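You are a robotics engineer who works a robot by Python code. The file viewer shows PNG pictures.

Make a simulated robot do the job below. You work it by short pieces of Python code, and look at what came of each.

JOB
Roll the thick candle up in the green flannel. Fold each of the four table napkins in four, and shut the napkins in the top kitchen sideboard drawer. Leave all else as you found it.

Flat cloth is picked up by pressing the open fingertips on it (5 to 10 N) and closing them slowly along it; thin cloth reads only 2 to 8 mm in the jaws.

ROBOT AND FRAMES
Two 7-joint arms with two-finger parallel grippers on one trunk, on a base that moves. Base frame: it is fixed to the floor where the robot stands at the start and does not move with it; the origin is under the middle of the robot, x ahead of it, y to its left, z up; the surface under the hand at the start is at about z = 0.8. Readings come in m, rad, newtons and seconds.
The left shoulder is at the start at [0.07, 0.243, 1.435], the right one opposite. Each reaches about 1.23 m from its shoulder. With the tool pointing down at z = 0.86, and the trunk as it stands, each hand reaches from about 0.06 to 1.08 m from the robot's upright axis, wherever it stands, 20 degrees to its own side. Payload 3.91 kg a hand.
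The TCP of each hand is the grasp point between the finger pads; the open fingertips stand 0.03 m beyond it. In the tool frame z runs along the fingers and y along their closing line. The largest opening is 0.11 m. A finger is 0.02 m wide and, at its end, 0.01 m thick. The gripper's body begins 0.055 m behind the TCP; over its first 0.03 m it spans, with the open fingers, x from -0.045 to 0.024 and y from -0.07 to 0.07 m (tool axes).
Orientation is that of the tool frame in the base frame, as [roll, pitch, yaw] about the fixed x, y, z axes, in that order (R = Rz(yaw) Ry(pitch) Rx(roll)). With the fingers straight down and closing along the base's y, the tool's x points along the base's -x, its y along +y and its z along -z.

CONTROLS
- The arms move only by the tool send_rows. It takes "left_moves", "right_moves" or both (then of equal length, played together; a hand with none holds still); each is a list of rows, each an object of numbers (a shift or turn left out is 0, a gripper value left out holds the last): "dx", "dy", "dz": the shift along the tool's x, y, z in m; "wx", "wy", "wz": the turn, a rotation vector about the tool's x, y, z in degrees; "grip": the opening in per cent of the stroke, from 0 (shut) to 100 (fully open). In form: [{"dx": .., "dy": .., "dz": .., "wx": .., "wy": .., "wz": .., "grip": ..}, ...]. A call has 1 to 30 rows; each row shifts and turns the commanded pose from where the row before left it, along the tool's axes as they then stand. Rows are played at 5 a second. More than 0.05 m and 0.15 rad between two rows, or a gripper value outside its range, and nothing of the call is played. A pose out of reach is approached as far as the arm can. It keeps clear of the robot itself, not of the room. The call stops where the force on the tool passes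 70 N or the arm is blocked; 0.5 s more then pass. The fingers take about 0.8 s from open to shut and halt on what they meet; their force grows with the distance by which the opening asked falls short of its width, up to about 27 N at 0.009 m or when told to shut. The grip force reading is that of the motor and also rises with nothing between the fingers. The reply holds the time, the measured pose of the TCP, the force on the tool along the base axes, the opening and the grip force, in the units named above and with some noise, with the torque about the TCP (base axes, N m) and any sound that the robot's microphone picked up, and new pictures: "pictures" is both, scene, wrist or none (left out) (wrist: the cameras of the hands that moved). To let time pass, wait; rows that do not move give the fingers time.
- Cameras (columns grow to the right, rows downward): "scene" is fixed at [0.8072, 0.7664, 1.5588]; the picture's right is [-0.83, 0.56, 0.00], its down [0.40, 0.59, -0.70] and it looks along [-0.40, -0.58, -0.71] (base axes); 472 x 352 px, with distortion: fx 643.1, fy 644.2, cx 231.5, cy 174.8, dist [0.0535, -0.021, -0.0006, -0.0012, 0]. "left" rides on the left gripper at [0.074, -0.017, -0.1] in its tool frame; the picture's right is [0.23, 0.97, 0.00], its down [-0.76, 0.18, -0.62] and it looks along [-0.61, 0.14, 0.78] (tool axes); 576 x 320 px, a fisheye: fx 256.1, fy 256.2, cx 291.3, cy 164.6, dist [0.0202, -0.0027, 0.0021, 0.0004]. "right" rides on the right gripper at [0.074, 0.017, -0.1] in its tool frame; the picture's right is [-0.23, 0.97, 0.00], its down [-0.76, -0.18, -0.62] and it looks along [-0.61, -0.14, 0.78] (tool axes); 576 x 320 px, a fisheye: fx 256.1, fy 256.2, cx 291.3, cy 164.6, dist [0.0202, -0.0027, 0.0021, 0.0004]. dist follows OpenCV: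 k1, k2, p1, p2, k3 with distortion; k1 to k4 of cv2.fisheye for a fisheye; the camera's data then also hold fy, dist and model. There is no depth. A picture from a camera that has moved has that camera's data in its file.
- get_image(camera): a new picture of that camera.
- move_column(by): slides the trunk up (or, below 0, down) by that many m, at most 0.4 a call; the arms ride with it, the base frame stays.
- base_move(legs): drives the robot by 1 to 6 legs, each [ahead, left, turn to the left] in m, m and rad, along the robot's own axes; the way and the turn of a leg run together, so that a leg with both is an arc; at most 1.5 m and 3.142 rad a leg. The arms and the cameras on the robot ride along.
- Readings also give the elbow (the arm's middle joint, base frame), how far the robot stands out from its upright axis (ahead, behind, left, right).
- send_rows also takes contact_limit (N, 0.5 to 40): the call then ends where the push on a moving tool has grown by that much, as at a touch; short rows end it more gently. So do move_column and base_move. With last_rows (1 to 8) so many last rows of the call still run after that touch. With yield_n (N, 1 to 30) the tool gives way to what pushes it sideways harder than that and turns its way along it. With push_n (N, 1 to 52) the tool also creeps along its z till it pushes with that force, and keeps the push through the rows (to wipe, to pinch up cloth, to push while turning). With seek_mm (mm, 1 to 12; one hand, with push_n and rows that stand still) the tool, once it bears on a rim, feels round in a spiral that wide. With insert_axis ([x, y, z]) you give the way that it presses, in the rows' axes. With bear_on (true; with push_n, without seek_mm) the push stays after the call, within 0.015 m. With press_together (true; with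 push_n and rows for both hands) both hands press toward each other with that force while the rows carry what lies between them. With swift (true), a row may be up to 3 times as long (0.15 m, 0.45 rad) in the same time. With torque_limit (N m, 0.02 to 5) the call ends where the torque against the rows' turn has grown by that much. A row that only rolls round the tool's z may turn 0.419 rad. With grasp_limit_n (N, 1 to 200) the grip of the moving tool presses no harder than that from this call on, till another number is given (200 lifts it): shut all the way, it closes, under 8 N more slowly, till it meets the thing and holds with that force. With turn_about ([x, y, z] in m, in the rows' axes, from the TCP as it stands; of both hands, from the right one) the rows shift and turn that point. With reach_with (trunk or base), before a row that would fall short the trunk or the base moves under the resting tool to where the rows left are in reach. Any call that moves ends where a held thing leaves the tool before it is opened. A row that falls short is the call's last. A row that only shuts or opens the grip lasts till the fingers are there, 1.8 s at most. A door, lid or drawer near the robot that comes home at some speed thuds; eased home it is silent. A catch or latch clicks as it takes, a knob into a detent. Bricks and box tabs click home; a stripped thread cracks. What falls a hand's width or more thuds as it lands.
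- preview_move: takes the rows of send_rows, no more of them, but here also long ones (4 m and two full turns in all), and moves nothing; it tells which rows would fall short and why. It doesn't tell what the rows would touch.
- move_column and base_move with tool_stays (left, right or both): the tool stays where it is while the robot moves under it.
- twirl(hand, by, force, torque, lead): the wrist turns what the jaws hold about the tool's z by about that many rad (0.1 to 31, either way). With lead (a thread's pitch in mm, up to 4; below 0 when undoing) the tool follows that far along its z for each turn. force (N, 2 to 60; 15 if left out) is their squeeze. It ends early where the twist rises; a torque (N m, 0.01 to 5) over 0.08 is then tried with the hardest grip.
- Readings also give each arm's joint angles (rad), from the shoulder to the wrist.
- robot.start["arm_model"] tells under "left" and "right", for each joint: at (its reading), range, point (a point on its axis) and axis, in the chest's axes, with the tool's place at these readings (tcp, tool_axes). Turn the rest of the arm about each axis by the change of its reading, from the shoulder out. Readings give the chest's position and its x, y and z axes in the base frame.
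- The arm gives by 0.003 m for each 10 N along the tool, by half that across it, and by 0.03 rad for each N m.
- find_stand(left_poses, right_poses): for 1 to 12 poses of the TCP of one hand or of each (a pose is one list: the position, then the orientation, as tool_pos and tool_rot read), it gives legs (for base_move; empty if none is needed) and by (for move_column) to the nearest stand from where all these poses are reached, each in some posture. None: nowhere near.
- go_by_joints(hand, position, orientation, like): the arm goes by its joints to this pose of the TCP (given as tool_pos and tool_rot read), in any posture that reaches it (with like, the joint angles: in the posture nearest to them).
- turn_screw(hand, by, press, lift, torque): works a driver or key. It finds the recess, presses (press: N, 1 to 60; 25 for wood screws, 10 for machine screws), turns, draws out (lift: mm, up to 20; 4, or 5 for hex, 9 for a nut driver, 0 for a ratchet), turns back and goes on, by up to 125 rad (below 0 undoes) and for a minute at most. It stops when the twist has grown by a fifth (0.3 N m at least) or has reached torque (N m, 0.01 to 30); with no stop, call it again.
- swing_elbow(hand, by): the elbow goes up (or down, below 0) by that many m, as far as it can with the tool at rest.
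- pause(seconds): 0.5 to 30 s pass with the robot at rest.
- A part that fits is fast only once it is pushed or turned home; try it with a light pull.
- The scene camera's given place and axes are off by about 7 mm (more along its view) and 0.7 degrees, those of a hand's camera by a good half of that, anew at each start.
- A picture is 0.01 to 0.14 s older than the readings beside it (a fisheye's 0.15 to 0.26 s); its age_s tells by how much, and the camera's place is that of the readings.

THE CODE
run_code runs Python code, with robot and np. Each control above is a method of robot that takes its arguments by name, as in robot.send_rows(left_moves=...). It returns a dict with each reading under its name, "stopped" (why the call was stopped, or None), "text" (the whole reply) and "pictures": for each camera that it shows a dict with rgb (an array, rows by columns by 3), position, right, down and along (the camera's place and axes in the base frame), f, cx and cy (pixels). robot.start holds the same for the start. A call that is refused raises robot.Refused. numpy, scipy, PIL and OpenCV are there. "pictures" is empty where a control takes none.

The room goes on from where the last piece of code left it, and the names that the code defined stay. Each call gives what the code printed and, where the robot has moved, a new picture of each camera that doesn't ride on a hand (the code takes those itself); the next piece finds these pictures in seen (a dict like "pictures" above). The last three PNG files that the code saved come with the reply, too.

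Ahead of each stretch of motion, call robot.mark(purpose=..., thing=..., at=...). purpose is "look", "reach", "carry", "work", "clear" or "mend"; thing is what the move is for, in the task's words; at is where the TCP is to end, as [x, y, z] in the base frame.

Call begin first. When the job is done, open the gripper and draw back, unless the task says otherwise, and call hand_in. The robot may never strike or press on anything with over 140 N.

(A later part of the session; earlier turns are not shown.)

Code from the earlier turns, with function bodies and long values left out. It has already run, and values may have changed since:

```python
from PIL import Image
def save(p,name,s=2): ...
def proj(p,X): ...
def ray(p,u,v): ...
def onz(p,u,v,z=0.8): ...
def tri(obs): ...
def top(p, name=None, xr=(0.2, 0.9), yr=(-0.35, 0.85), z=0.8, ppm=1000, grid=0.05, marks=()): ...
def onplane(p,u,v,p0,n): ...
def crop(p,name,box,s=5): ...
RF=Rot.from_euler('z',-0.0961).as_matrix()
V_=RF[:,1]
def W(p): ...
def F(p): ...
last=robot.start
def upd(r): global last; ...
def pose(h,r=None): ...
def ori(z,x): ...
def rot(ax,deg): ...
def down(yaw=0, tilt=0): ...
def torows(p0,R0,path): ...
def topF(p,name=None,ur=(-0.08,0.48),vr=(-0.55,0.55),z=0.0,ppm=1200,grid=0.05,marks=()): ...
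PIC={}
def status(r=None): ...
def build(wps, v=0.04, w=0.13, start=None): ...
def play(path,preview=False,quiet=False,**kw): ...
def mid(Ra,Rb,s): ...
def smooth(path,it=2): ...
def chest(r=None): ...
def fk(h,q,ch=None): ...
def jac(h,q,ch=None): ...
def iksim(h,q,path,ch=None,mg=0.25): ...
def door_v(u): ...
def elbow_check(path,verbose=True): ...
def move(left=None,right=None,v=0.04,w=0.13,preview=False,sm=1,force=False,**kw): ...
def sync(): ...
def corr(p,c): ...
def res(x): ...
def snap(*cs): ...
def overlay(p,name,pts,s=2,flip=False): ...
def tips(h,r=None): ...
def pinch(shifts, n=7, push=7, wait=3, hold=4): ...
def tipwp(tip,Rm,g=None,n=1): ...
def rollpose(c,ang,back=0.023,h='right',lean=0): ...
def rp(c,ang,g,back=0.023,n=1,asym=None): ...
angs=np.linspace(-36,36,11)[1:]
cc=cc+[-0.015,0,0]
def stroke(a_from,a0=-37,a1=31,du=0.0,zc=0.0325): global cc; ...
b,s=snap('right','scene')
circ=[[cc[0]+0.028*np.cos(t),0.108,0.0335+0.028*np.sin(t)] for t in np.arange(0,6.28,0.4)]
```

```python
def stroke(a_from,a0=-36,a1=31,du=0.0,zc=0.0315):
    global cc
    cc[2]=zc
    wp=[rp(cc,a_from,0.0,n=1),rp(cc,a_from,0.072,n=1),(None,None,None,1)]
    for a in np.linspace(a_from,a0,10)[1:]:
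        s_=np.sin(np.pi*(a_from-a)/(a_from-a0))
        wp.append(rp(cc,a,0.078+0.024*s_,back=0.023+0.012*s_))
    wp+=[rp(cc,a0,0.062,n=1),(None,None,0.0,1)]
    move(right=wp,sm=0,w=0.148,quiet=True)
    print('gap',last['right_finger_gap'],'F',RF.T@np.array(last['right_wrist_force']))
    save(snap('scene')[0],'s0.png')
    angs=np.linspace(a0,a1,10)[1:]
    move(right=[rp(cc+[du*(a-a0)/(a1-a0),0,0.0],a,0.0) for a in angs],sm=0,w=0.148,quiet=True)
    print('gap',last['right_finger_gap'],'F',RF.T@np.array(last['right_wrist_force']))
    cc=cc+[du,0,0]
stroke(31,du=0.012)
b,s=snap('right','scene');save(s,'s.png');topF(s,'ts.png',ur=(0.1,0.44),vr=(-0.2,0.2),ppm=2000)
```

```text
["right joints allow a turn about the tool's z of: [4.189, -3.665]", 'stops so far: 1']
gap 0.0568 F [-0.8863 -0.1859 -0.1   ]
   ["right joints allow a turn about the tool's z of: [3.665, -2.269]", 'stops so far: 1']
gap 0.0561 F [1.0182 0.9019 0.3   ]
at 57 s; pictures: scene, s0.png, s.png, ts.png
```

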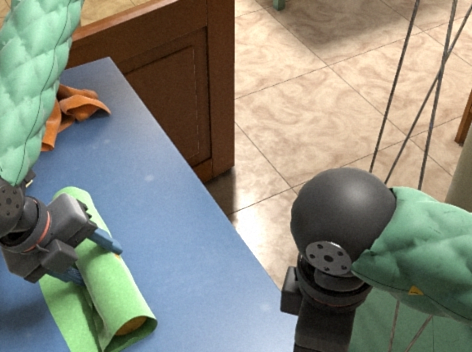

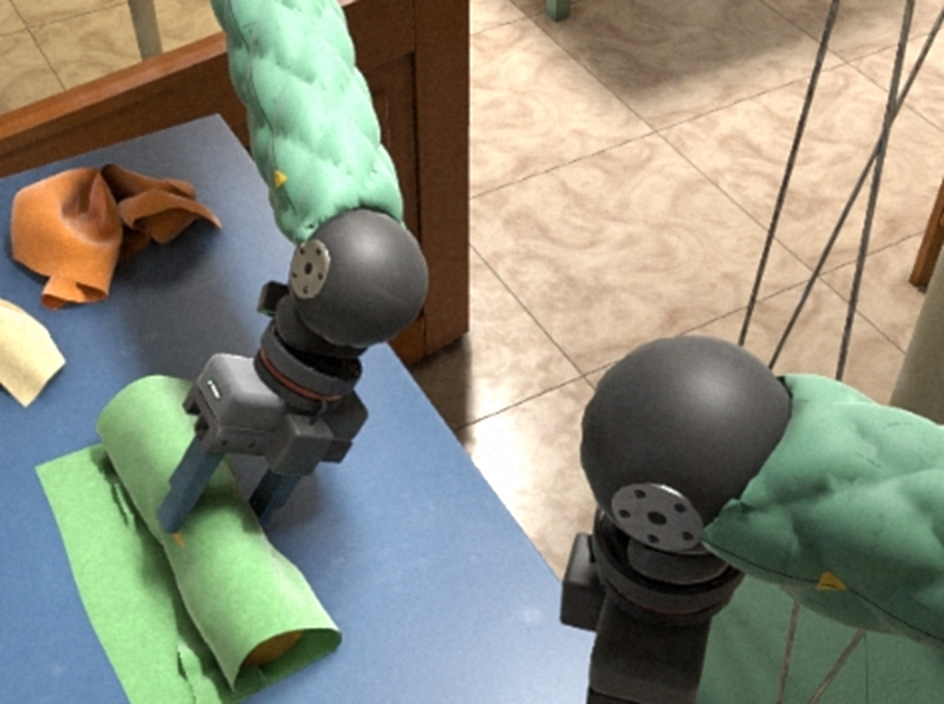

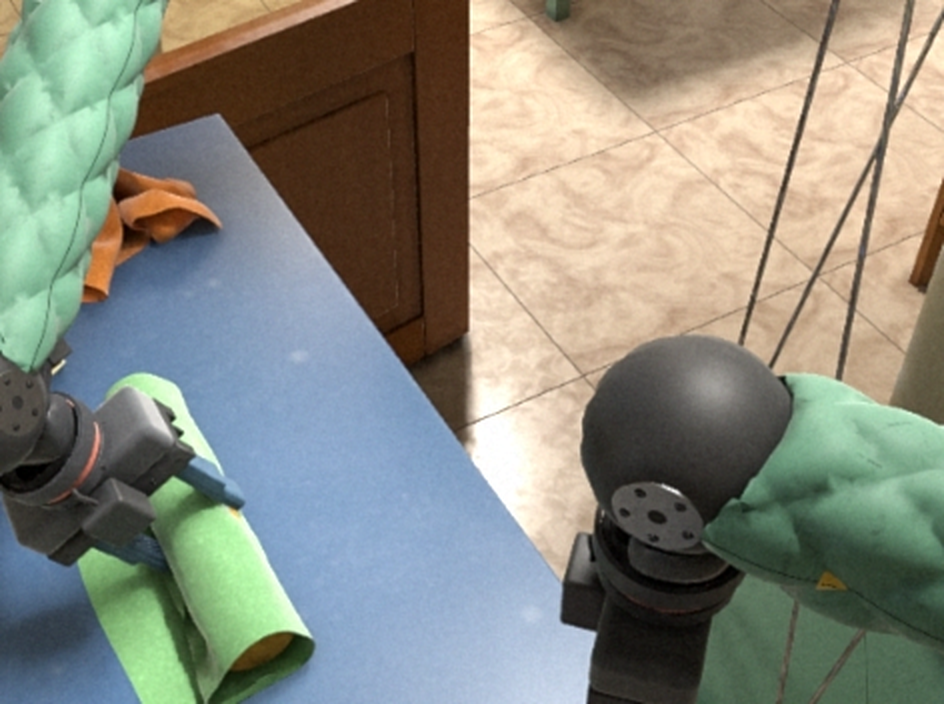

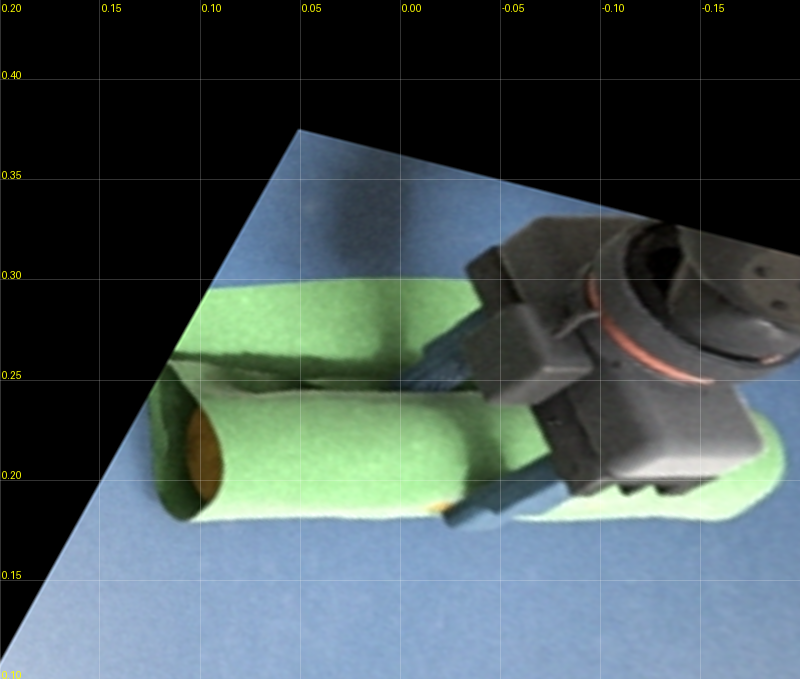

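```python
acc=np.mean([snap('scene')[0]['rgb'].astype(float) for _ in range(6)],0)
im=(255*(acc/255)**0.6).astype(np.uint8)
Image.fromarray(im).crop((70,280,180,352)).resize((1100,720),Image.BICUBIC).save('a.png')
save(b,'r.png')
print(F(onz(s,0,295)),F(onz(s,22,351)))
```

```text
[ 0.3531 -0.0358  0.    ] [0.3501 0.0644 0.    ]
at 57 s; pictures: a.png, r.png
```

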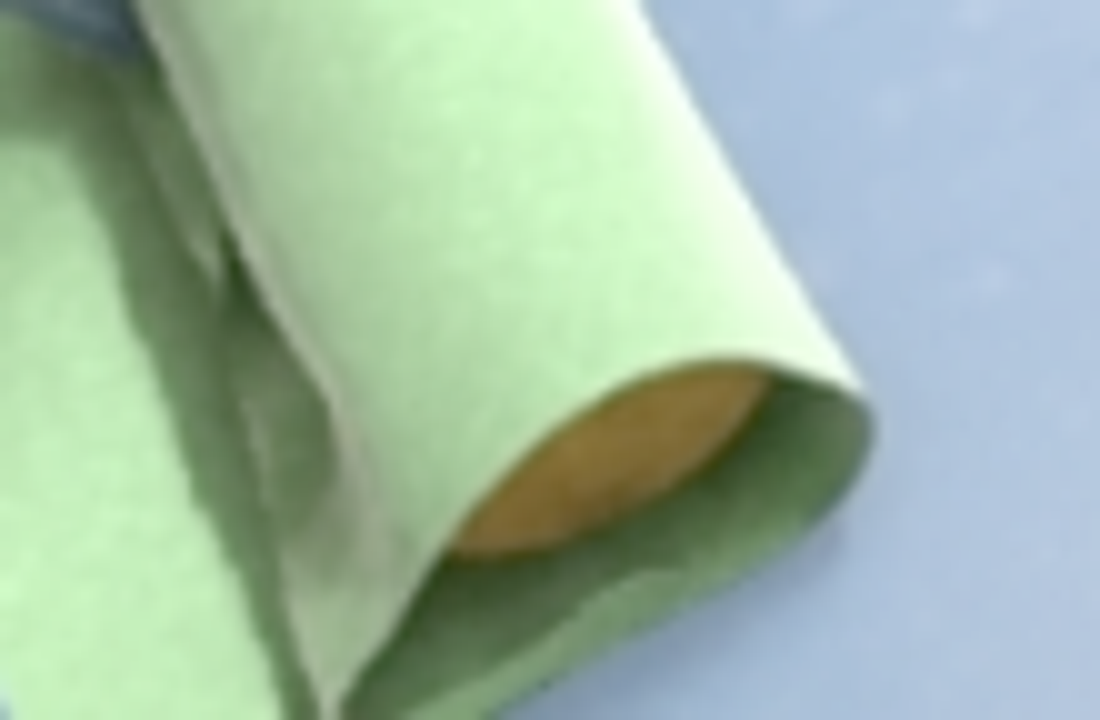

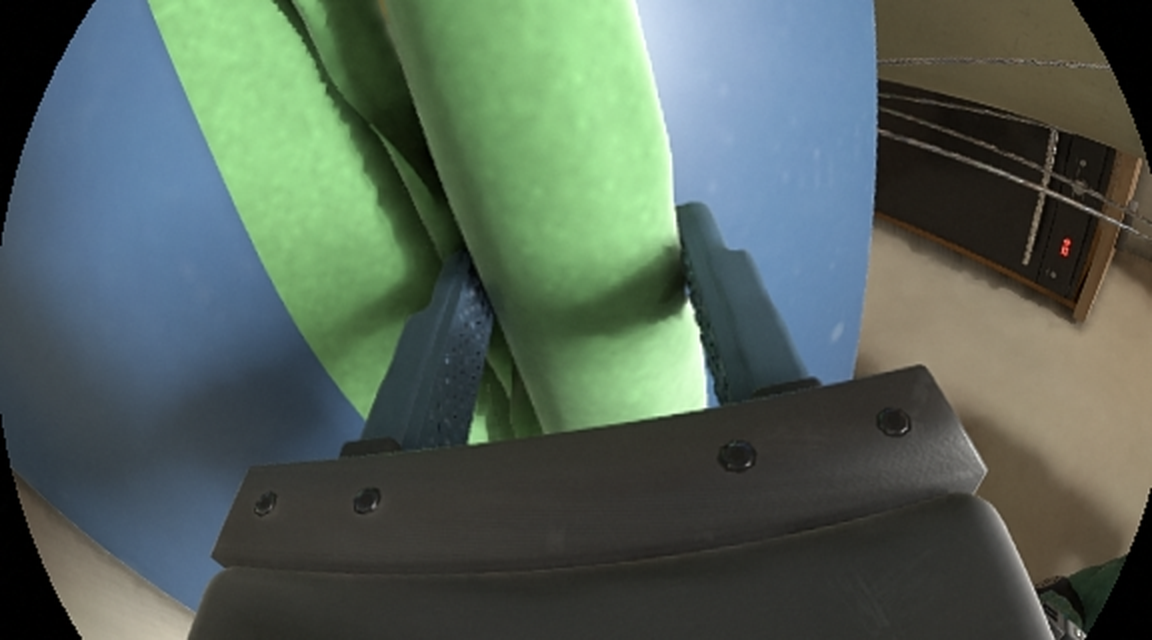

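```python
def zoomend(name,box=(60,250,200,352),sc=8):
    acc=np.mean([snap('scene')[0]['rgb'].astype(float) for _ in range(4)],0)
    im=(255*(acc/255)**0.65).astype(np.uint8)
    I=Image.fromarray(im).crop(box);I.resize((I.width*sc,I.height*sc),Image.BICUBIC).save(name)
move(right=[rp(cc+[0,0,0.007],33,0.0,n=2),rp(cc+[-0.02,0,0.008],40,0.0,n=3),rp(cc+[-0.04,0,0.008],46,0.0,n=3)],sm=0)
cc=cc+[-0.04,0,0]
zoomend('a.png');save(snap('right')[0],'r.png');topF(PIC['scene'],'ts.png',ur=(0.1,0.44),vr=(-0.2,0.2),ppm=2000)
```

```text
["right joints allow a turn about the tool's z of: [3.84, -2.094]", 'stops so far: 1']
t 59.4 stopped None
left p [0.07   0.3197 0.1706] z [-0.01  0.   -1.  ] x [-0.71  0.71  0.  ] gap 0.035 gf 0.0 F [-0.1 -0.1  0.1] elb [-0.26  0.7   0.35] q [ 0.53  0.92 -0.87  2.09  0.98 -1.66  0.14]
right p [0.1945 0.0046 0.0555] z [-0.72  0.01 -0.69] x [-0.01 -1.   -0.  ] gap 0.0561 gf 13.5 F [ 0.8  0.6 -4.8] elb [-0.   -0.33  0.38] q [ 1.05  0.32 -1.56  1.12  1.78 -1.77 -0.74]
at 59 s; pictures: scene, a.png, r.png, ts.png
```

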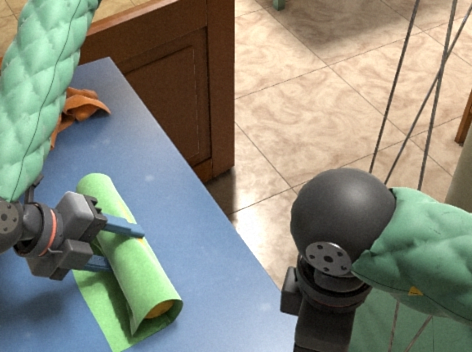

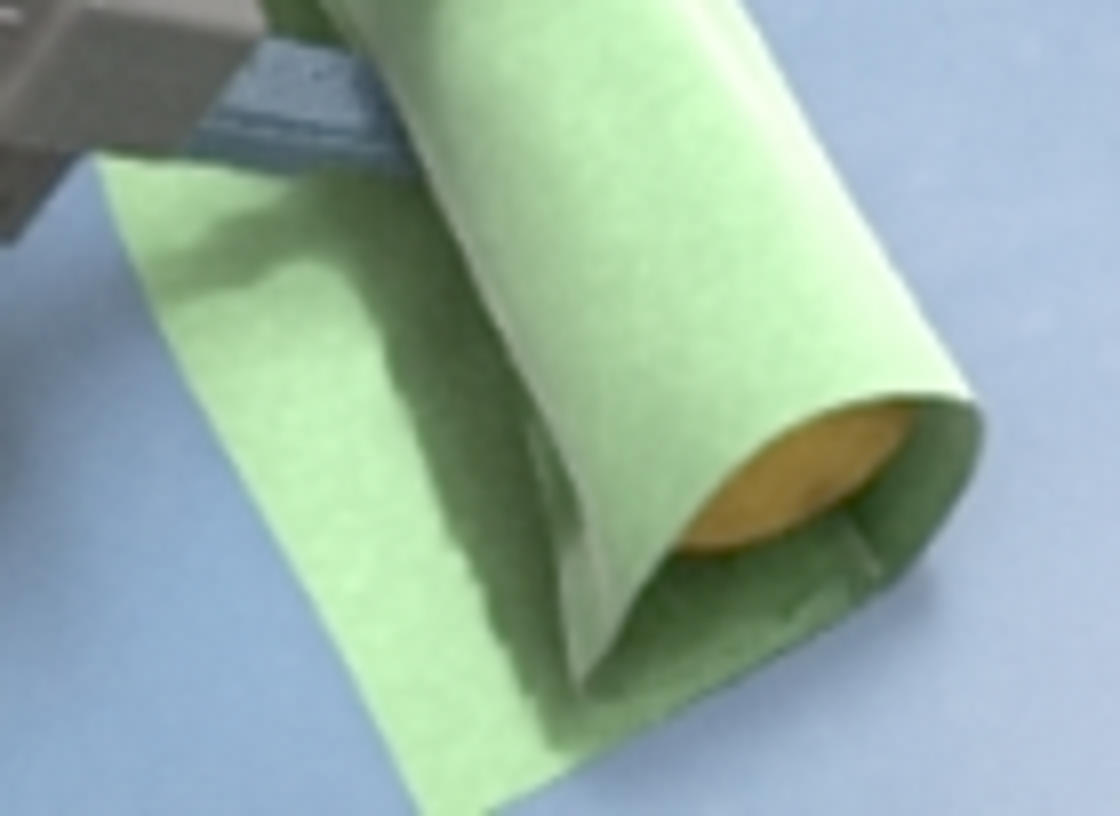

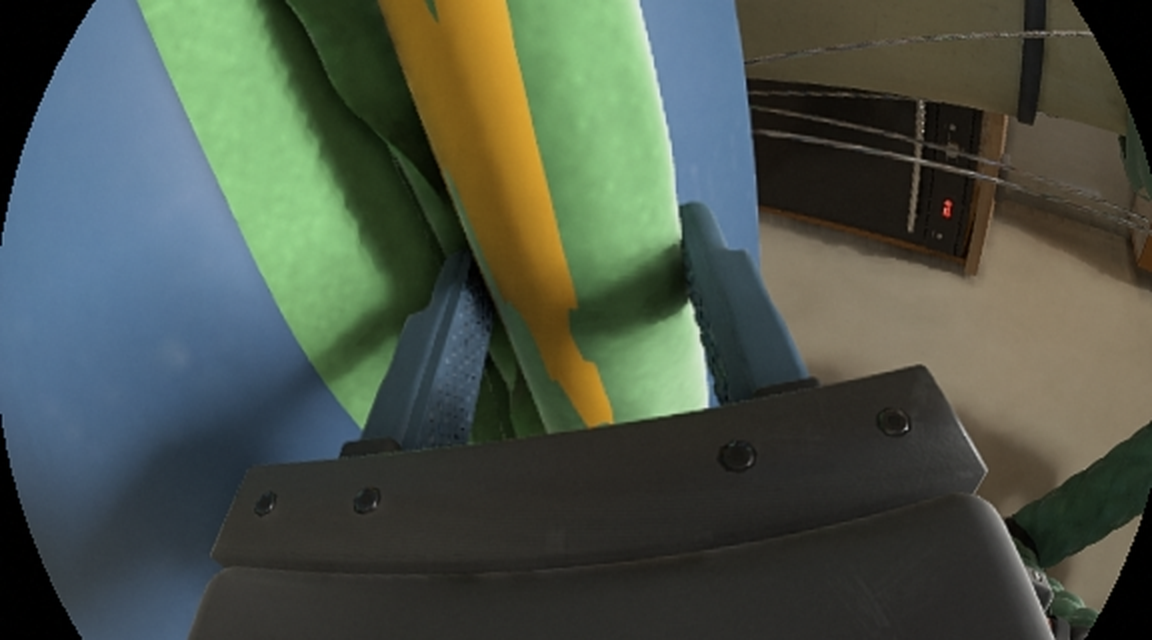

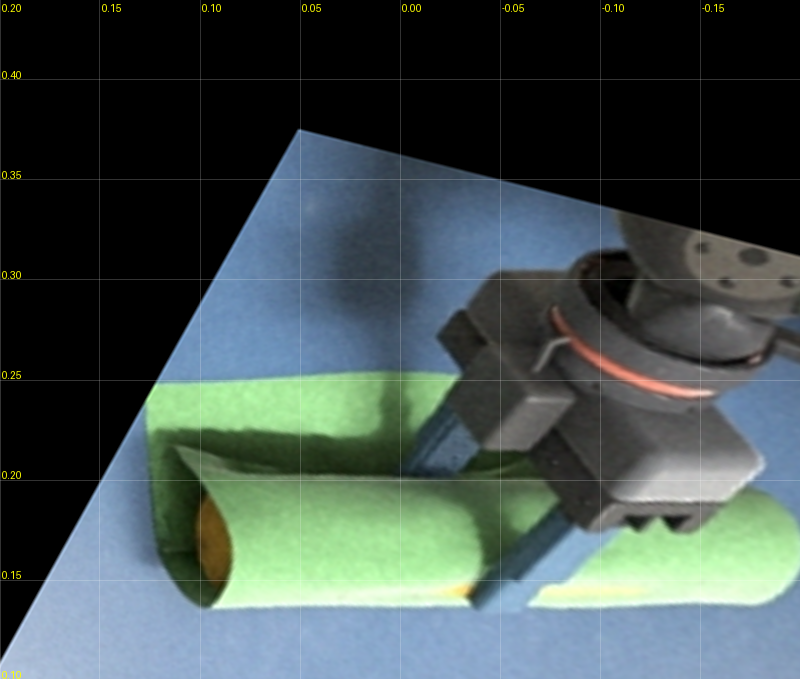

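```python
robot.mark(purpose='look',thing='candle in the green flannel',at=list(W([0.175,0.165,0.10])))
Lw=[([0.14,0.23,0.15],down(-65,25),0.08),([0.175,0.165,0.10],down(-85,50),0.11)]
move(left=Lw,preview=True)
move(left=Lw)
def avg(c,n=4):
    ps=[snap(c)[0] for _ in range(n)];q=dict(ps[-1]);q['rgb']=np.mean([p['rgb'].astype(float) for p in ps],0).astype(np.uint8);return q
def look(p,name,box=None,sc=2,gam=1.0,flip=False):
    im=(255*(p['rgb']/255)**gam).astype(np.uint8);I=Image.fromarray(im)
    if box: I=I.crop(box)
    I=I.resize((I.width*sc,I.height*sc),Image.BICUBIC)
    (I.rotate(180) if flip else I).save(name)
a=avg('left');look(a,'l.png',flip=True);look(a,'a.png',(170,0,420,190),4,0.6,True)
```

```text
left elbow clearance 0.16 at [-0.26  0.69  0.34] end [-0.24  0.6   0.26] minz 0.26 q_end [ 0.46  0.68 -0.8   1.69  1.51 -1.   -1.03] least margin j6 0.44
10 rows: every row is in reach
   ["left joints allow a turn about the tool's z of: [1.92, -4.014]", 'stops so far: 1']
t 61.8 stopped None
left p [0.176  0.1641 0.1002] z [ 0.07 -0.77 -0.64] x [-0.05  0.64 -0.77] gap 0.11 gf 0.1 F [-0.1 -0.1  0.3] elb [-0.25  0.61  0.26] q [ 0.46  0.69 -0.81  1.72  1.5  -0.99 -1.02]
right p [0.1951 0.0046 0.0553] z [-0.72  0.01 -0.69] x [-0.01 -1.   -0.  ] gap 0.0561 gf 12.8 F [ 0.6  0.5 -4.5] elb [-0.   -0.33  0.38] q [ 1.05  0.32 -1.56  1.12  1.78 -1.77 -0.74]
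at 62 s; pictures: scene, l.png, a.png
```

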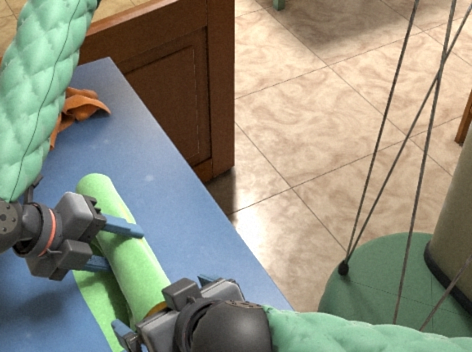

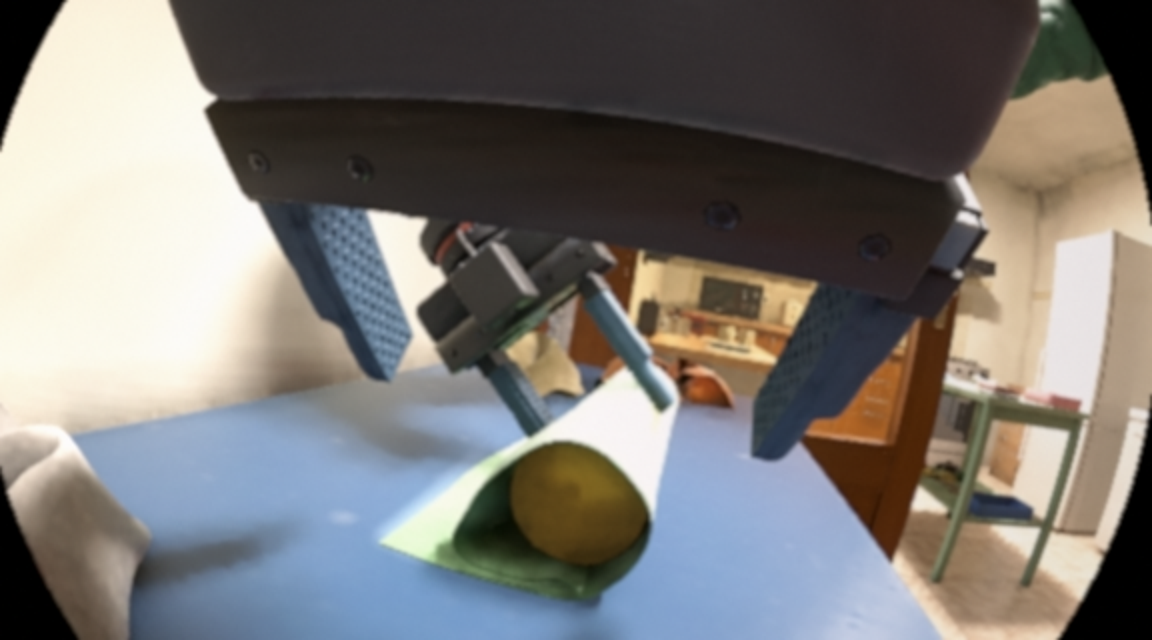

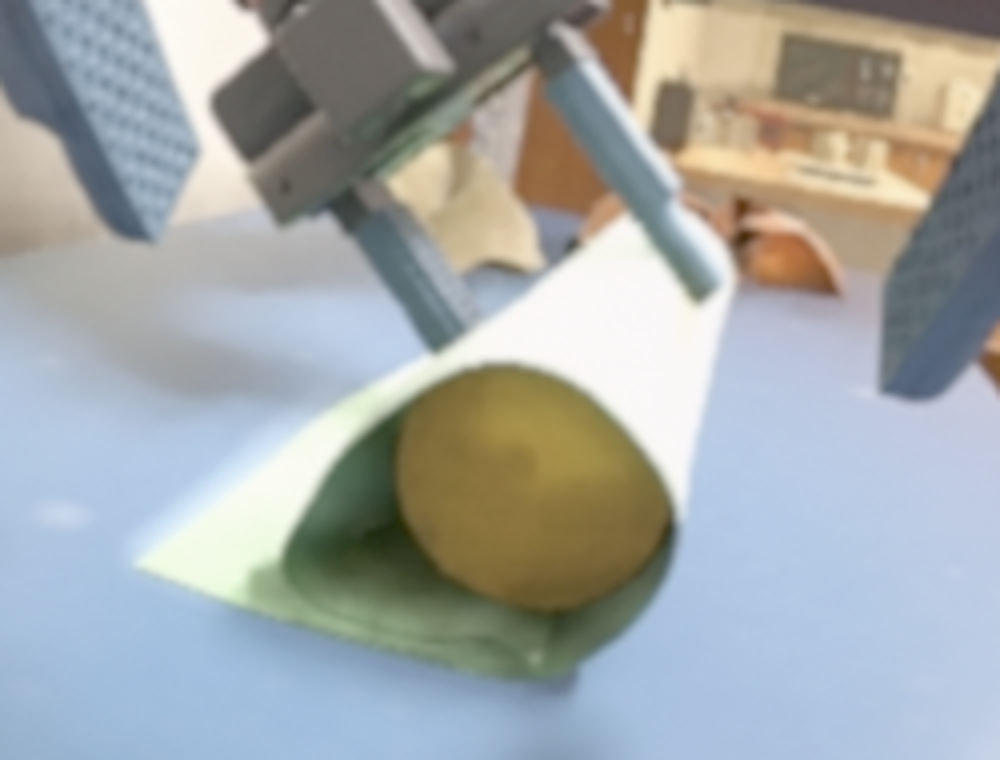

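```python
pts=[(137,567),(300,625),(420,660),(520,680),(575,668),(620,630),(660,580),(678,530),(665,490),(630,440),(590,398),(550,373),(500,364),(455,372),(400,402),(350,445),(310,500),(285,555),(290,580),(330,610),(400,630),(480,637),(520,655),(540,660)]
for vv in (0.125,0.13):
    Q=np.array([F(onplane(a,420-X/4-.5,190-Y/4-.5,W([0,vv,0]),V_)) for X,Y in pts])
    print(Q[:,[0,2]].round(3).tolist());print(np.cumsum(np.linalg.norm(np.diff(Q,axis=0),axis=1)).round(3))
a=avg('left',12)
im=a['rgb'][10:75,265:365].astype(float);g=im[...,1];g=np.clip((g-20)/130,0,1)**0.8
Image.fromarray((g*255).astype(np.uint8)).resize((1200,780),Image.BICUBIC).rotate(180).save('a.png')
```

```text
[[0.247, 0.0], [0.21, 0.001], [0.186, 0.002], [0.167, 0.004], [0.158, 0.009], [0.152, 0.019], [0.147, 0.031], [0.146, 0.041], [0.15, 0.048], [0.157, 0.055], [0.165, 0.061], [0.172, 0.064], [0.181, 0.063], [0.188, 0.06], [0.197, 0.052], [0.205, 0.042], [0.211, 0.029], [0.215, 0.015], [0.213, 0.01], [0.205, 0.007], [0.191, 0.007], [0.176, 0.011], [0.168, 0.009], [0.164, 0.009]]
[0.037 0.061 0.08  0.091 0.103 0.115 0.125 0.133 0.144 0.153 0.161 0.17  0.178 0.19  0.203 0.217 0.231 0.236 0.246 0.26  0.275 0.283 0.287]
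[[0.244, 0.004], [0.208, 0.005], [0.185, 0.005], [0.166, 0.007], [0.157, 0.012], [0.151, 0.022], [0.147, 0.033], [0.146, 0.043], [0.15, 0.05], [0.157, 0.057], [0.165, 0.062], [0.172, 0.065], [0.18, 0.065], [0.187, 0.062], [0.196, 0.054], [0.203, 0.044], [0.209, 0.031], [0.213, 0.018], [0.211, 0.014], [0.203, 0.01], [0.189, 0.01], [0.175, 0.014], [0.167, 0.012], [0.164, 0.012]]
[0.036 0.059 0.078 0.088 0.1   0.112 0.122 0.129 0.139 0.149 0.156 0.165 0.173 0.184 0.197 0.211 0.224 0.229 0.238 0.252 0.267 0.274 0.278]
at 62 s; pictures: a.png
```

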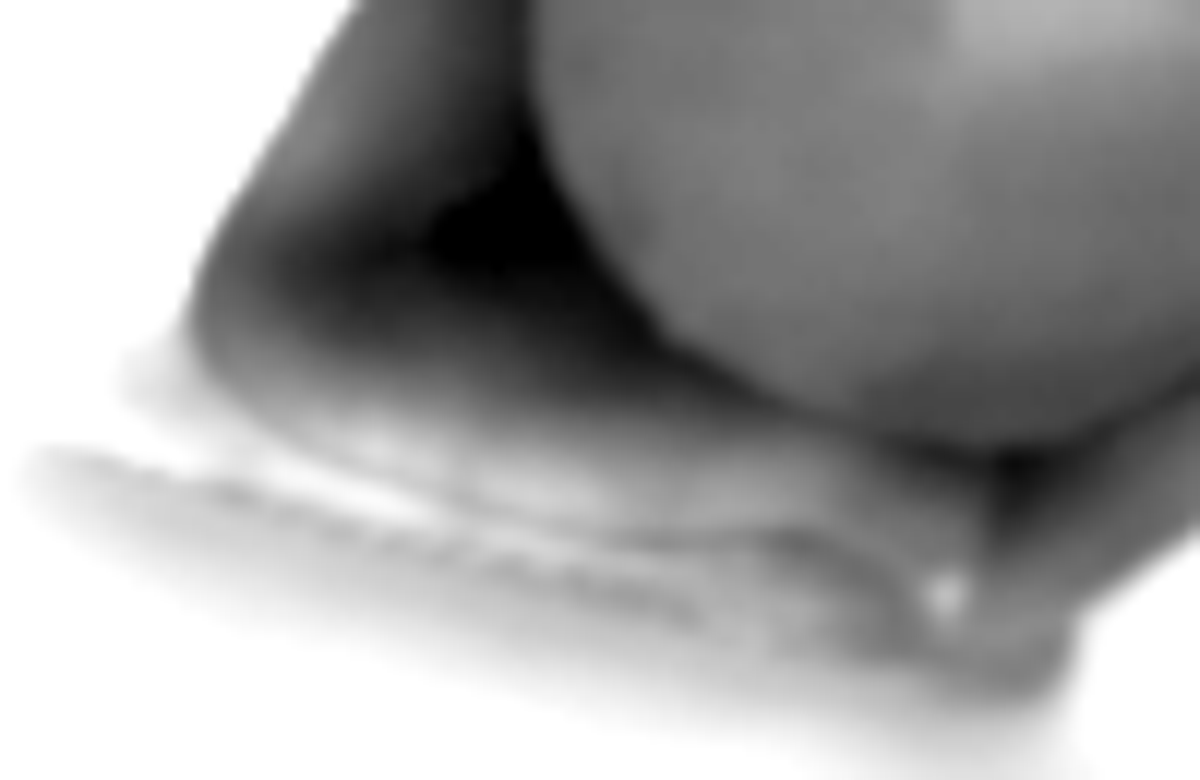

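```python
robot.mark(purpose='mend',thing='doubled hem of the green flannel',at=list(W(rollpose([0.137,0.005,0.0315],-37)[0])))
angs=np.linspace(46,-37,12)[1:]
move(right=[rp([0.178-0.041*(46-a_)/83,0.005,0.0315+0.008*min(1,(a_+37)/30)],a_,0.0) for a_ in angs],
     left=[([0.15,0.175,0.10],down(-85,50),None,1)] and [([0.175-0.03*(i+1)/11,0.165+0.005*(i+1)/11,0.10],None) for i in range(11)],sm=0,w=0.148,quiet=True)
cc=np.array([0.137,0.005,0.0315])
def side(name):
    a=avg('left',3);look(a,name,(140,0,450,190),3,0.6,True);return a
side('a.png')
def regrip(a_from,a_to):
    n=int(np.ceil(abs(a_from-a_to)/8))+1
    wp=[rp(cc,a_from,0.072,n=1),(None,None,None,1)]
    for a in np.linspace(a_from,a_to,n)[1:]:
        s_=np.sin(np.pi*(a_from-a)/(a_from-a_to))
        wp.append(rp(cc,a,0.078+0.024*s_,back=0.023+0.012*s_))
    wp+=[rp(cc,a_to,0.062,n=1),(None,None,0.0,1)]
    move(right=wp,sm=0,w=0.148,quiet=True)
    print('gap',last['right_finger_gap'],'F',RF.T@np.array(last['right_wrist_force']))
regrip(-37,33)
side('b.png');save(snap('scene')[0],'s.png')
```

```text
["left joints allow a turn about the tool's z of: [1.92, -4.014]", "right joints allow a turn about the tool's z of: [4.189, -3.84]", 'stops so far: 1']
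   ["right joints allow a turn about the tool's z of: [3.665, -2.269]", 'stops so far: 1']
gap 0.0563 F [1.7341 0.7699 2.1   ]
at 68 s; pictures: scene, a.png, b.png, s.png
```

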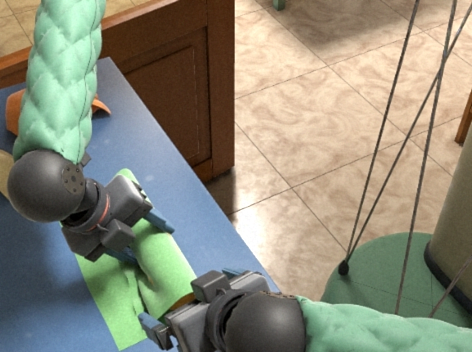

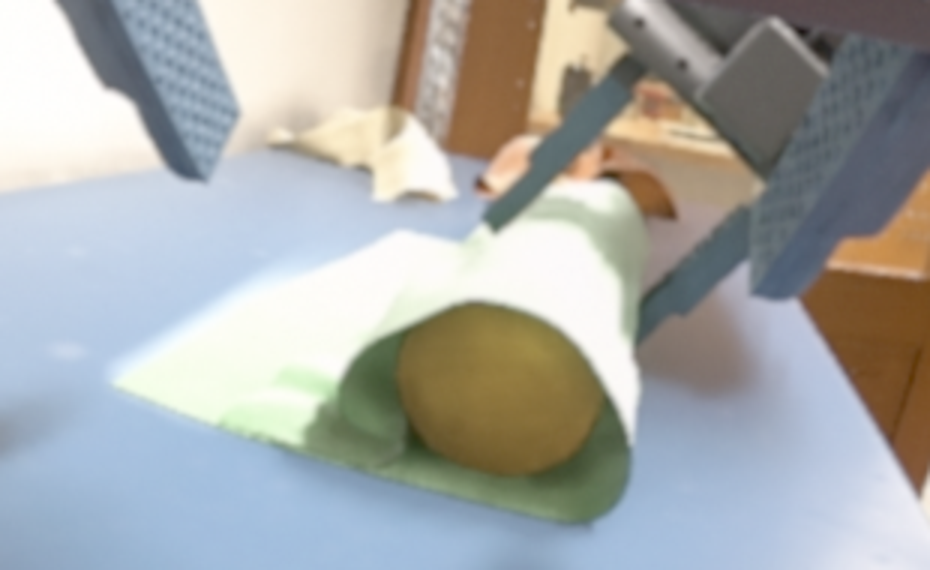

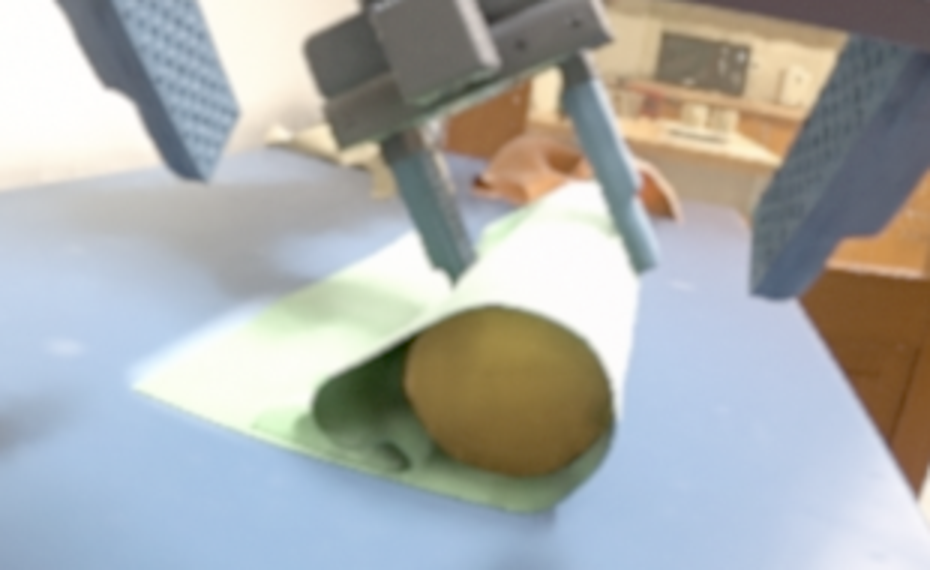

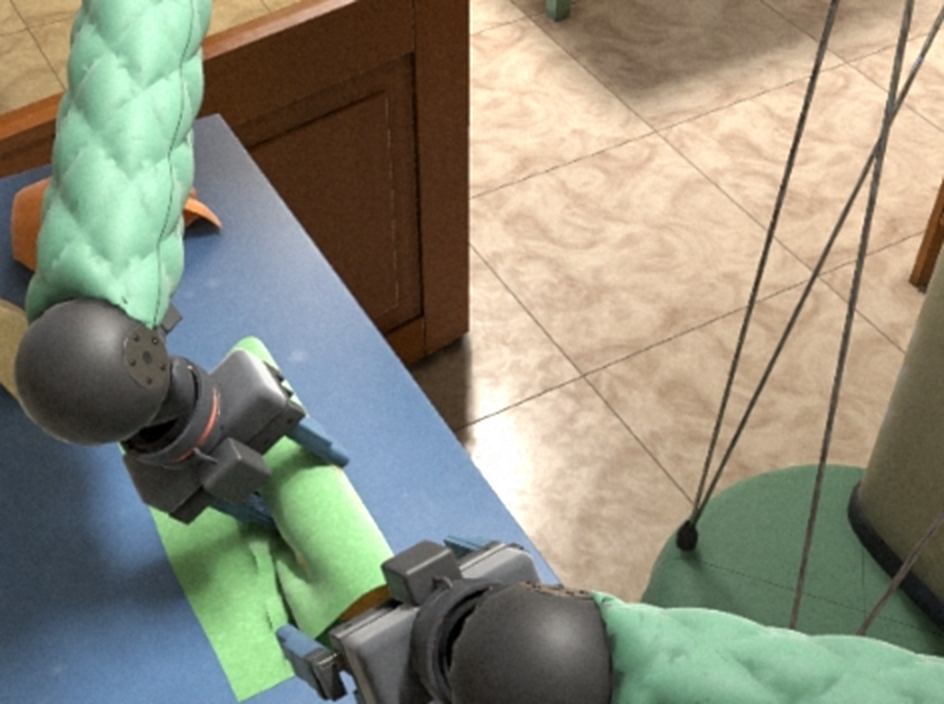

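```python
angs=np.linspace(33,-37,10)[1:]
move(right=[rp([0.137-0.036*(33-a_)/70,0.005,0.0315+0.004*np.sin(np.pi*(33-a_)/70)],a_,0.0) for a_ in angs],sm=0,w=0.148,quiet=True)
cc=np.array([0.101,0.005,0.0315])
side('a.png');save(snap('scene')[0],'s.png');save(snap('right')[0],'r.png')
```

```text
["right joints allow a turn about the tool's z of: [4.189, -3.84]", 'stops so far: 1']
at 70 s; pictures: scene, a.png, s.png, r.png
```

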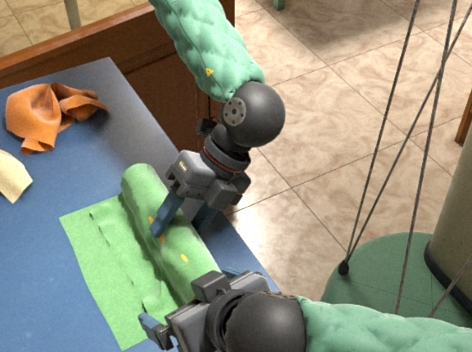

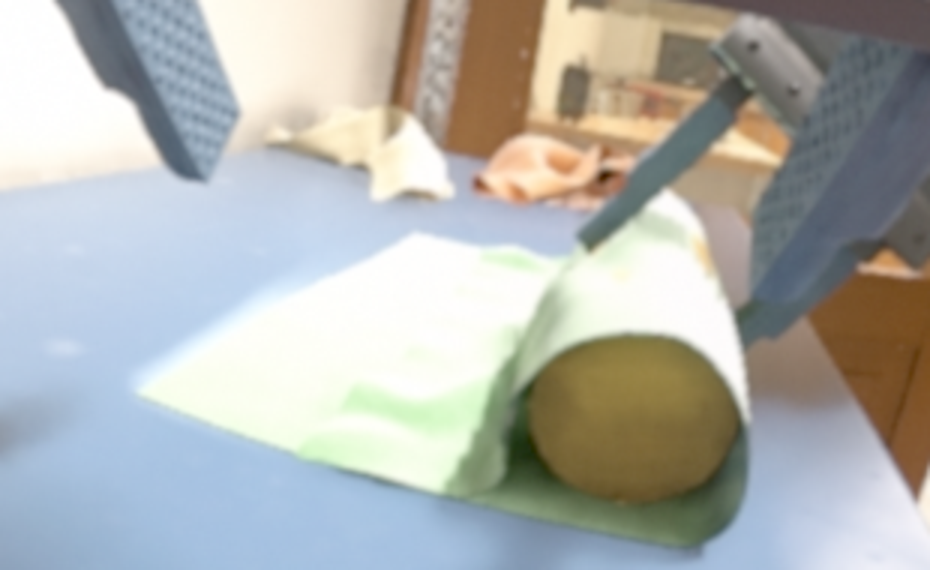

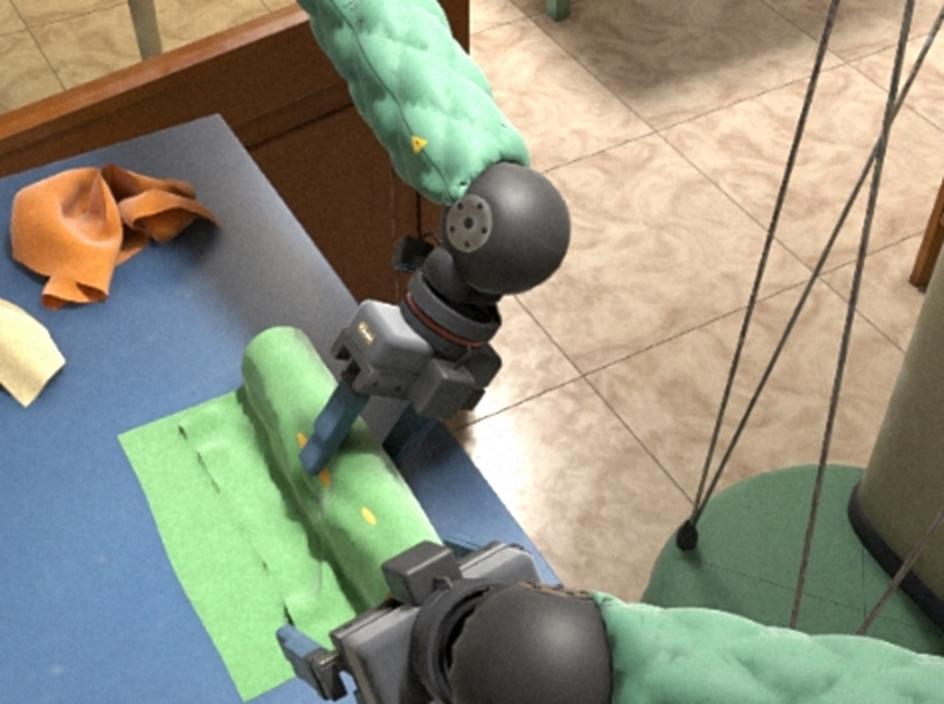

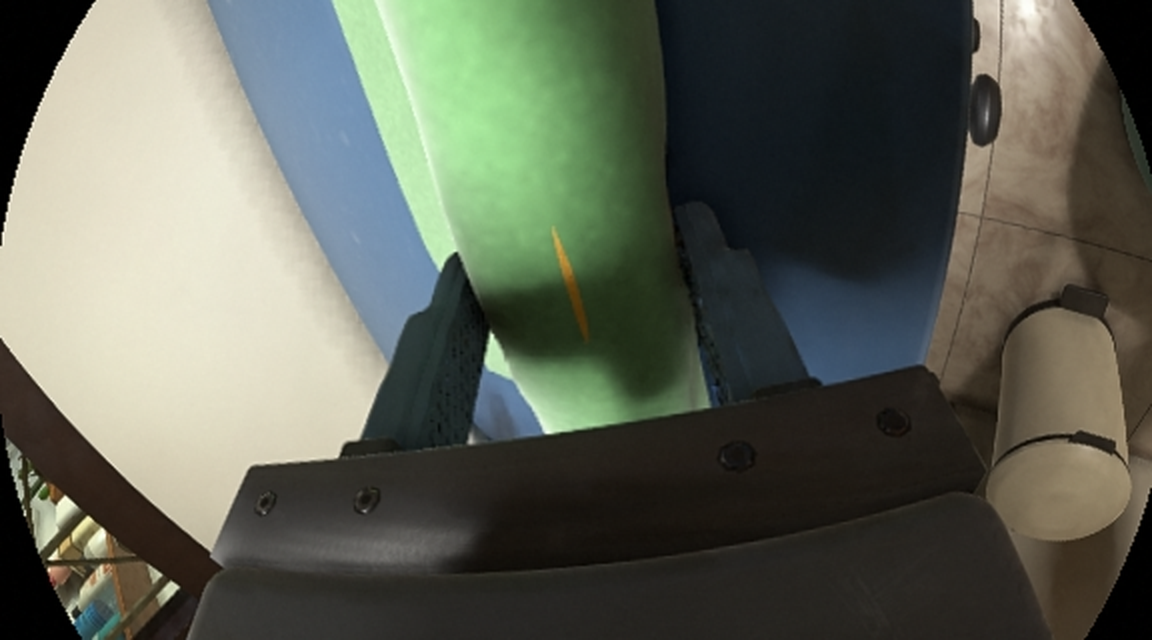

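```python
regrip(-37,33)
angs=np.linspace(33,-38,10)[1:]
move(right=[rp([0.101-0.033*(33-a_)/71,0.005,0.0315+0.003*np.sin(np.pi*(33-a_)/71)],a_,0.0) for a_ in angs],sm=0,w=0.148,quiet=True)
cc=np.array([0.068,0.005,0.0315])
side('a.png');save(snap('scene')[0],'s.png');topF(PIC['scene'],'ts.png',ur=(0.0,0.3),vr=(-0.2,0.2),ppm=2000)
```

```text
["right joints allow a turn about the tool's z of: [3.491, -2.443]", 'stops so far: 1']
gap 0.0563 F [1.4931 0.1439 0.1   ]
   ["right joints allow a turn about the tool's z of: [4.189, -3.84]", 'stops so far: 1']
at 76 s; pictures: scene, a.png, s.png, ts.png
```

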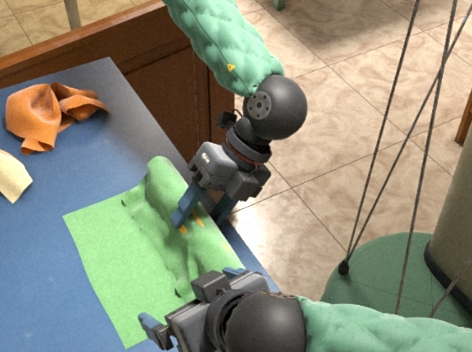

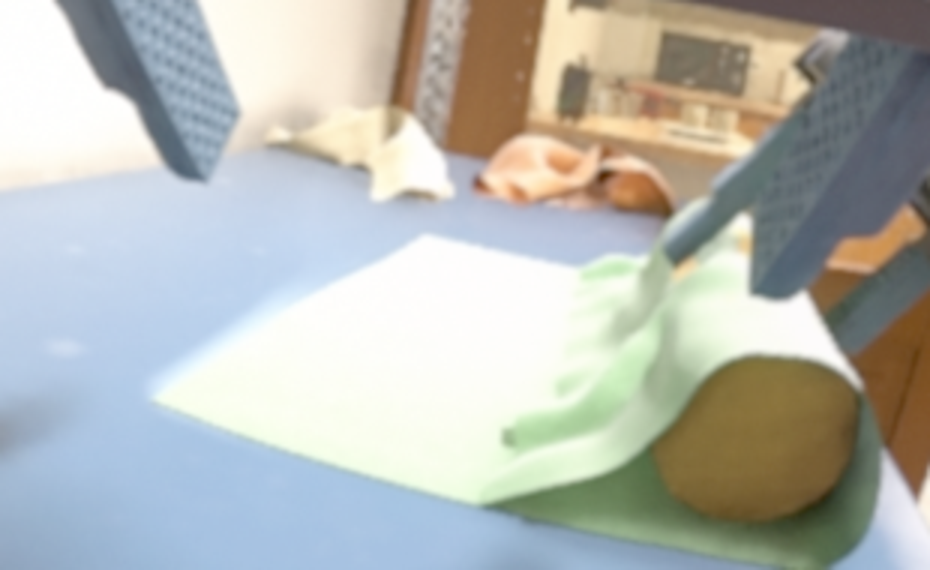

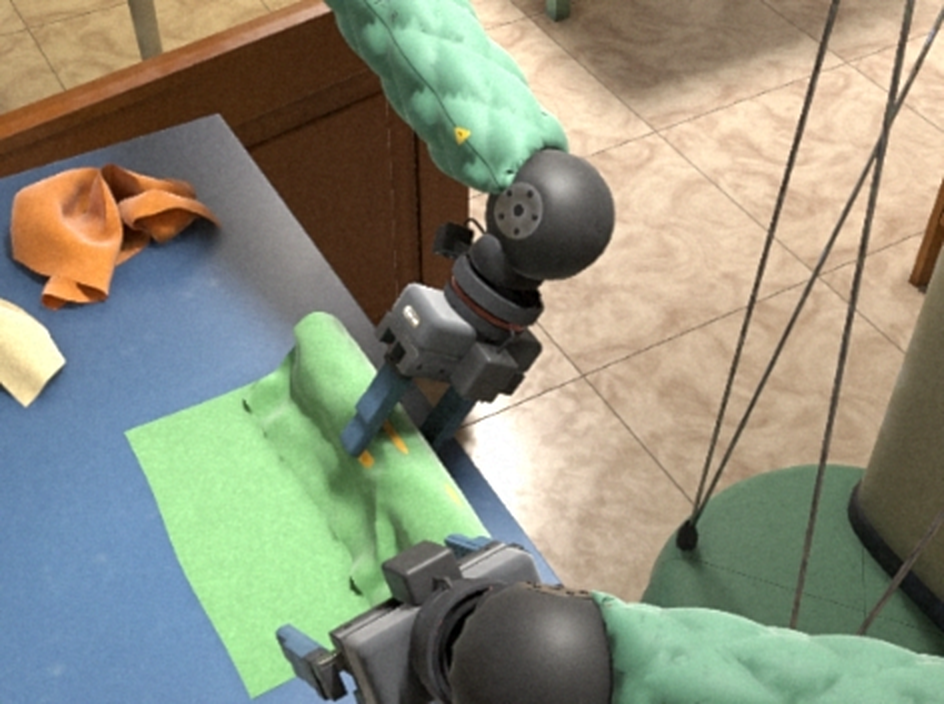

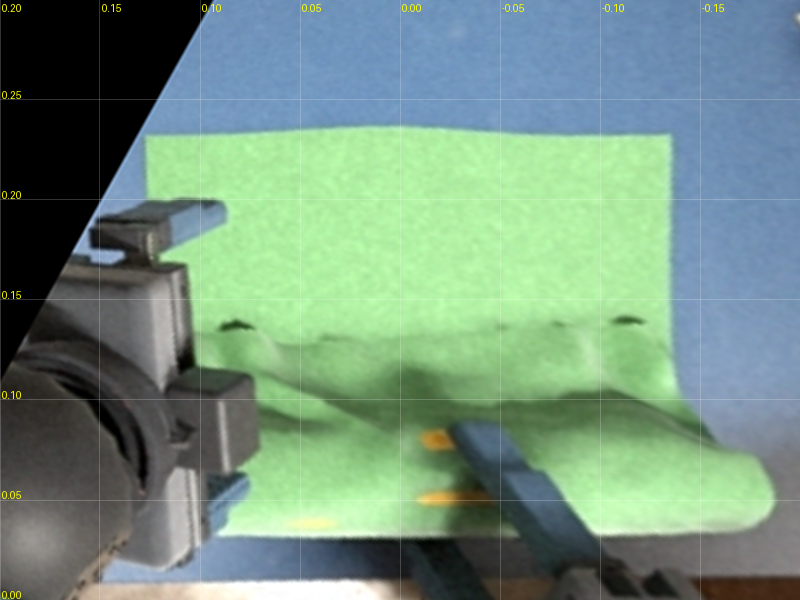

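```python
robot.mark(purpose='work',thing='candle in the green flannel',at=list(W(rollpose([0.1,0.005,0.0315],33)[0])))
regrip(-38,33)
side('a.png')
move(right=[rp([0.068,0.005,0.045],38,0.0,n=2),rp([0.072,0.005,0.056],50,0.0,n=2)],sm=0,w=0.148)
side('b.png');save(snap('scene')[0],'s.png')
```

```text
["right joints allow a turn about the tool's z of: [3.491, -2.443]", 'stops so far: 1']
gap 0.057 F [ 1.053  -0.5013  0.1   ]
   ["right joints allow a turn about the tool's z of: [4.014, -2.443]", 'stops so far: 1']
t 81.8 stopped None
left p [0.1443 0.1702 0.1001] z [ 0.07 -0.76 -0.64] x [-0.05  0.64 -0.77] gap 0.11 gf 0.1 F [ 0.3  0.1 -0.1] elb [-0.27  0.63  0.26] q [ 0.42  0.73 -0.8   1.78  1.48 -0.96 -0.99]
right p [0.0901 0.0043 0.0704] z [-0.76 -0.   -0.65] x [ 0. -1. -0.] gap 0.0568 gf 13.3 F [ 0.5  0.3 -4.7] elb [-0.02 -0.39  0.39] q [ 1.08  0.43 -1.68  1.42  1.89 -1.66 -0.58]
at 82 s; pictures: scene, a.png, b.png, s.png
```

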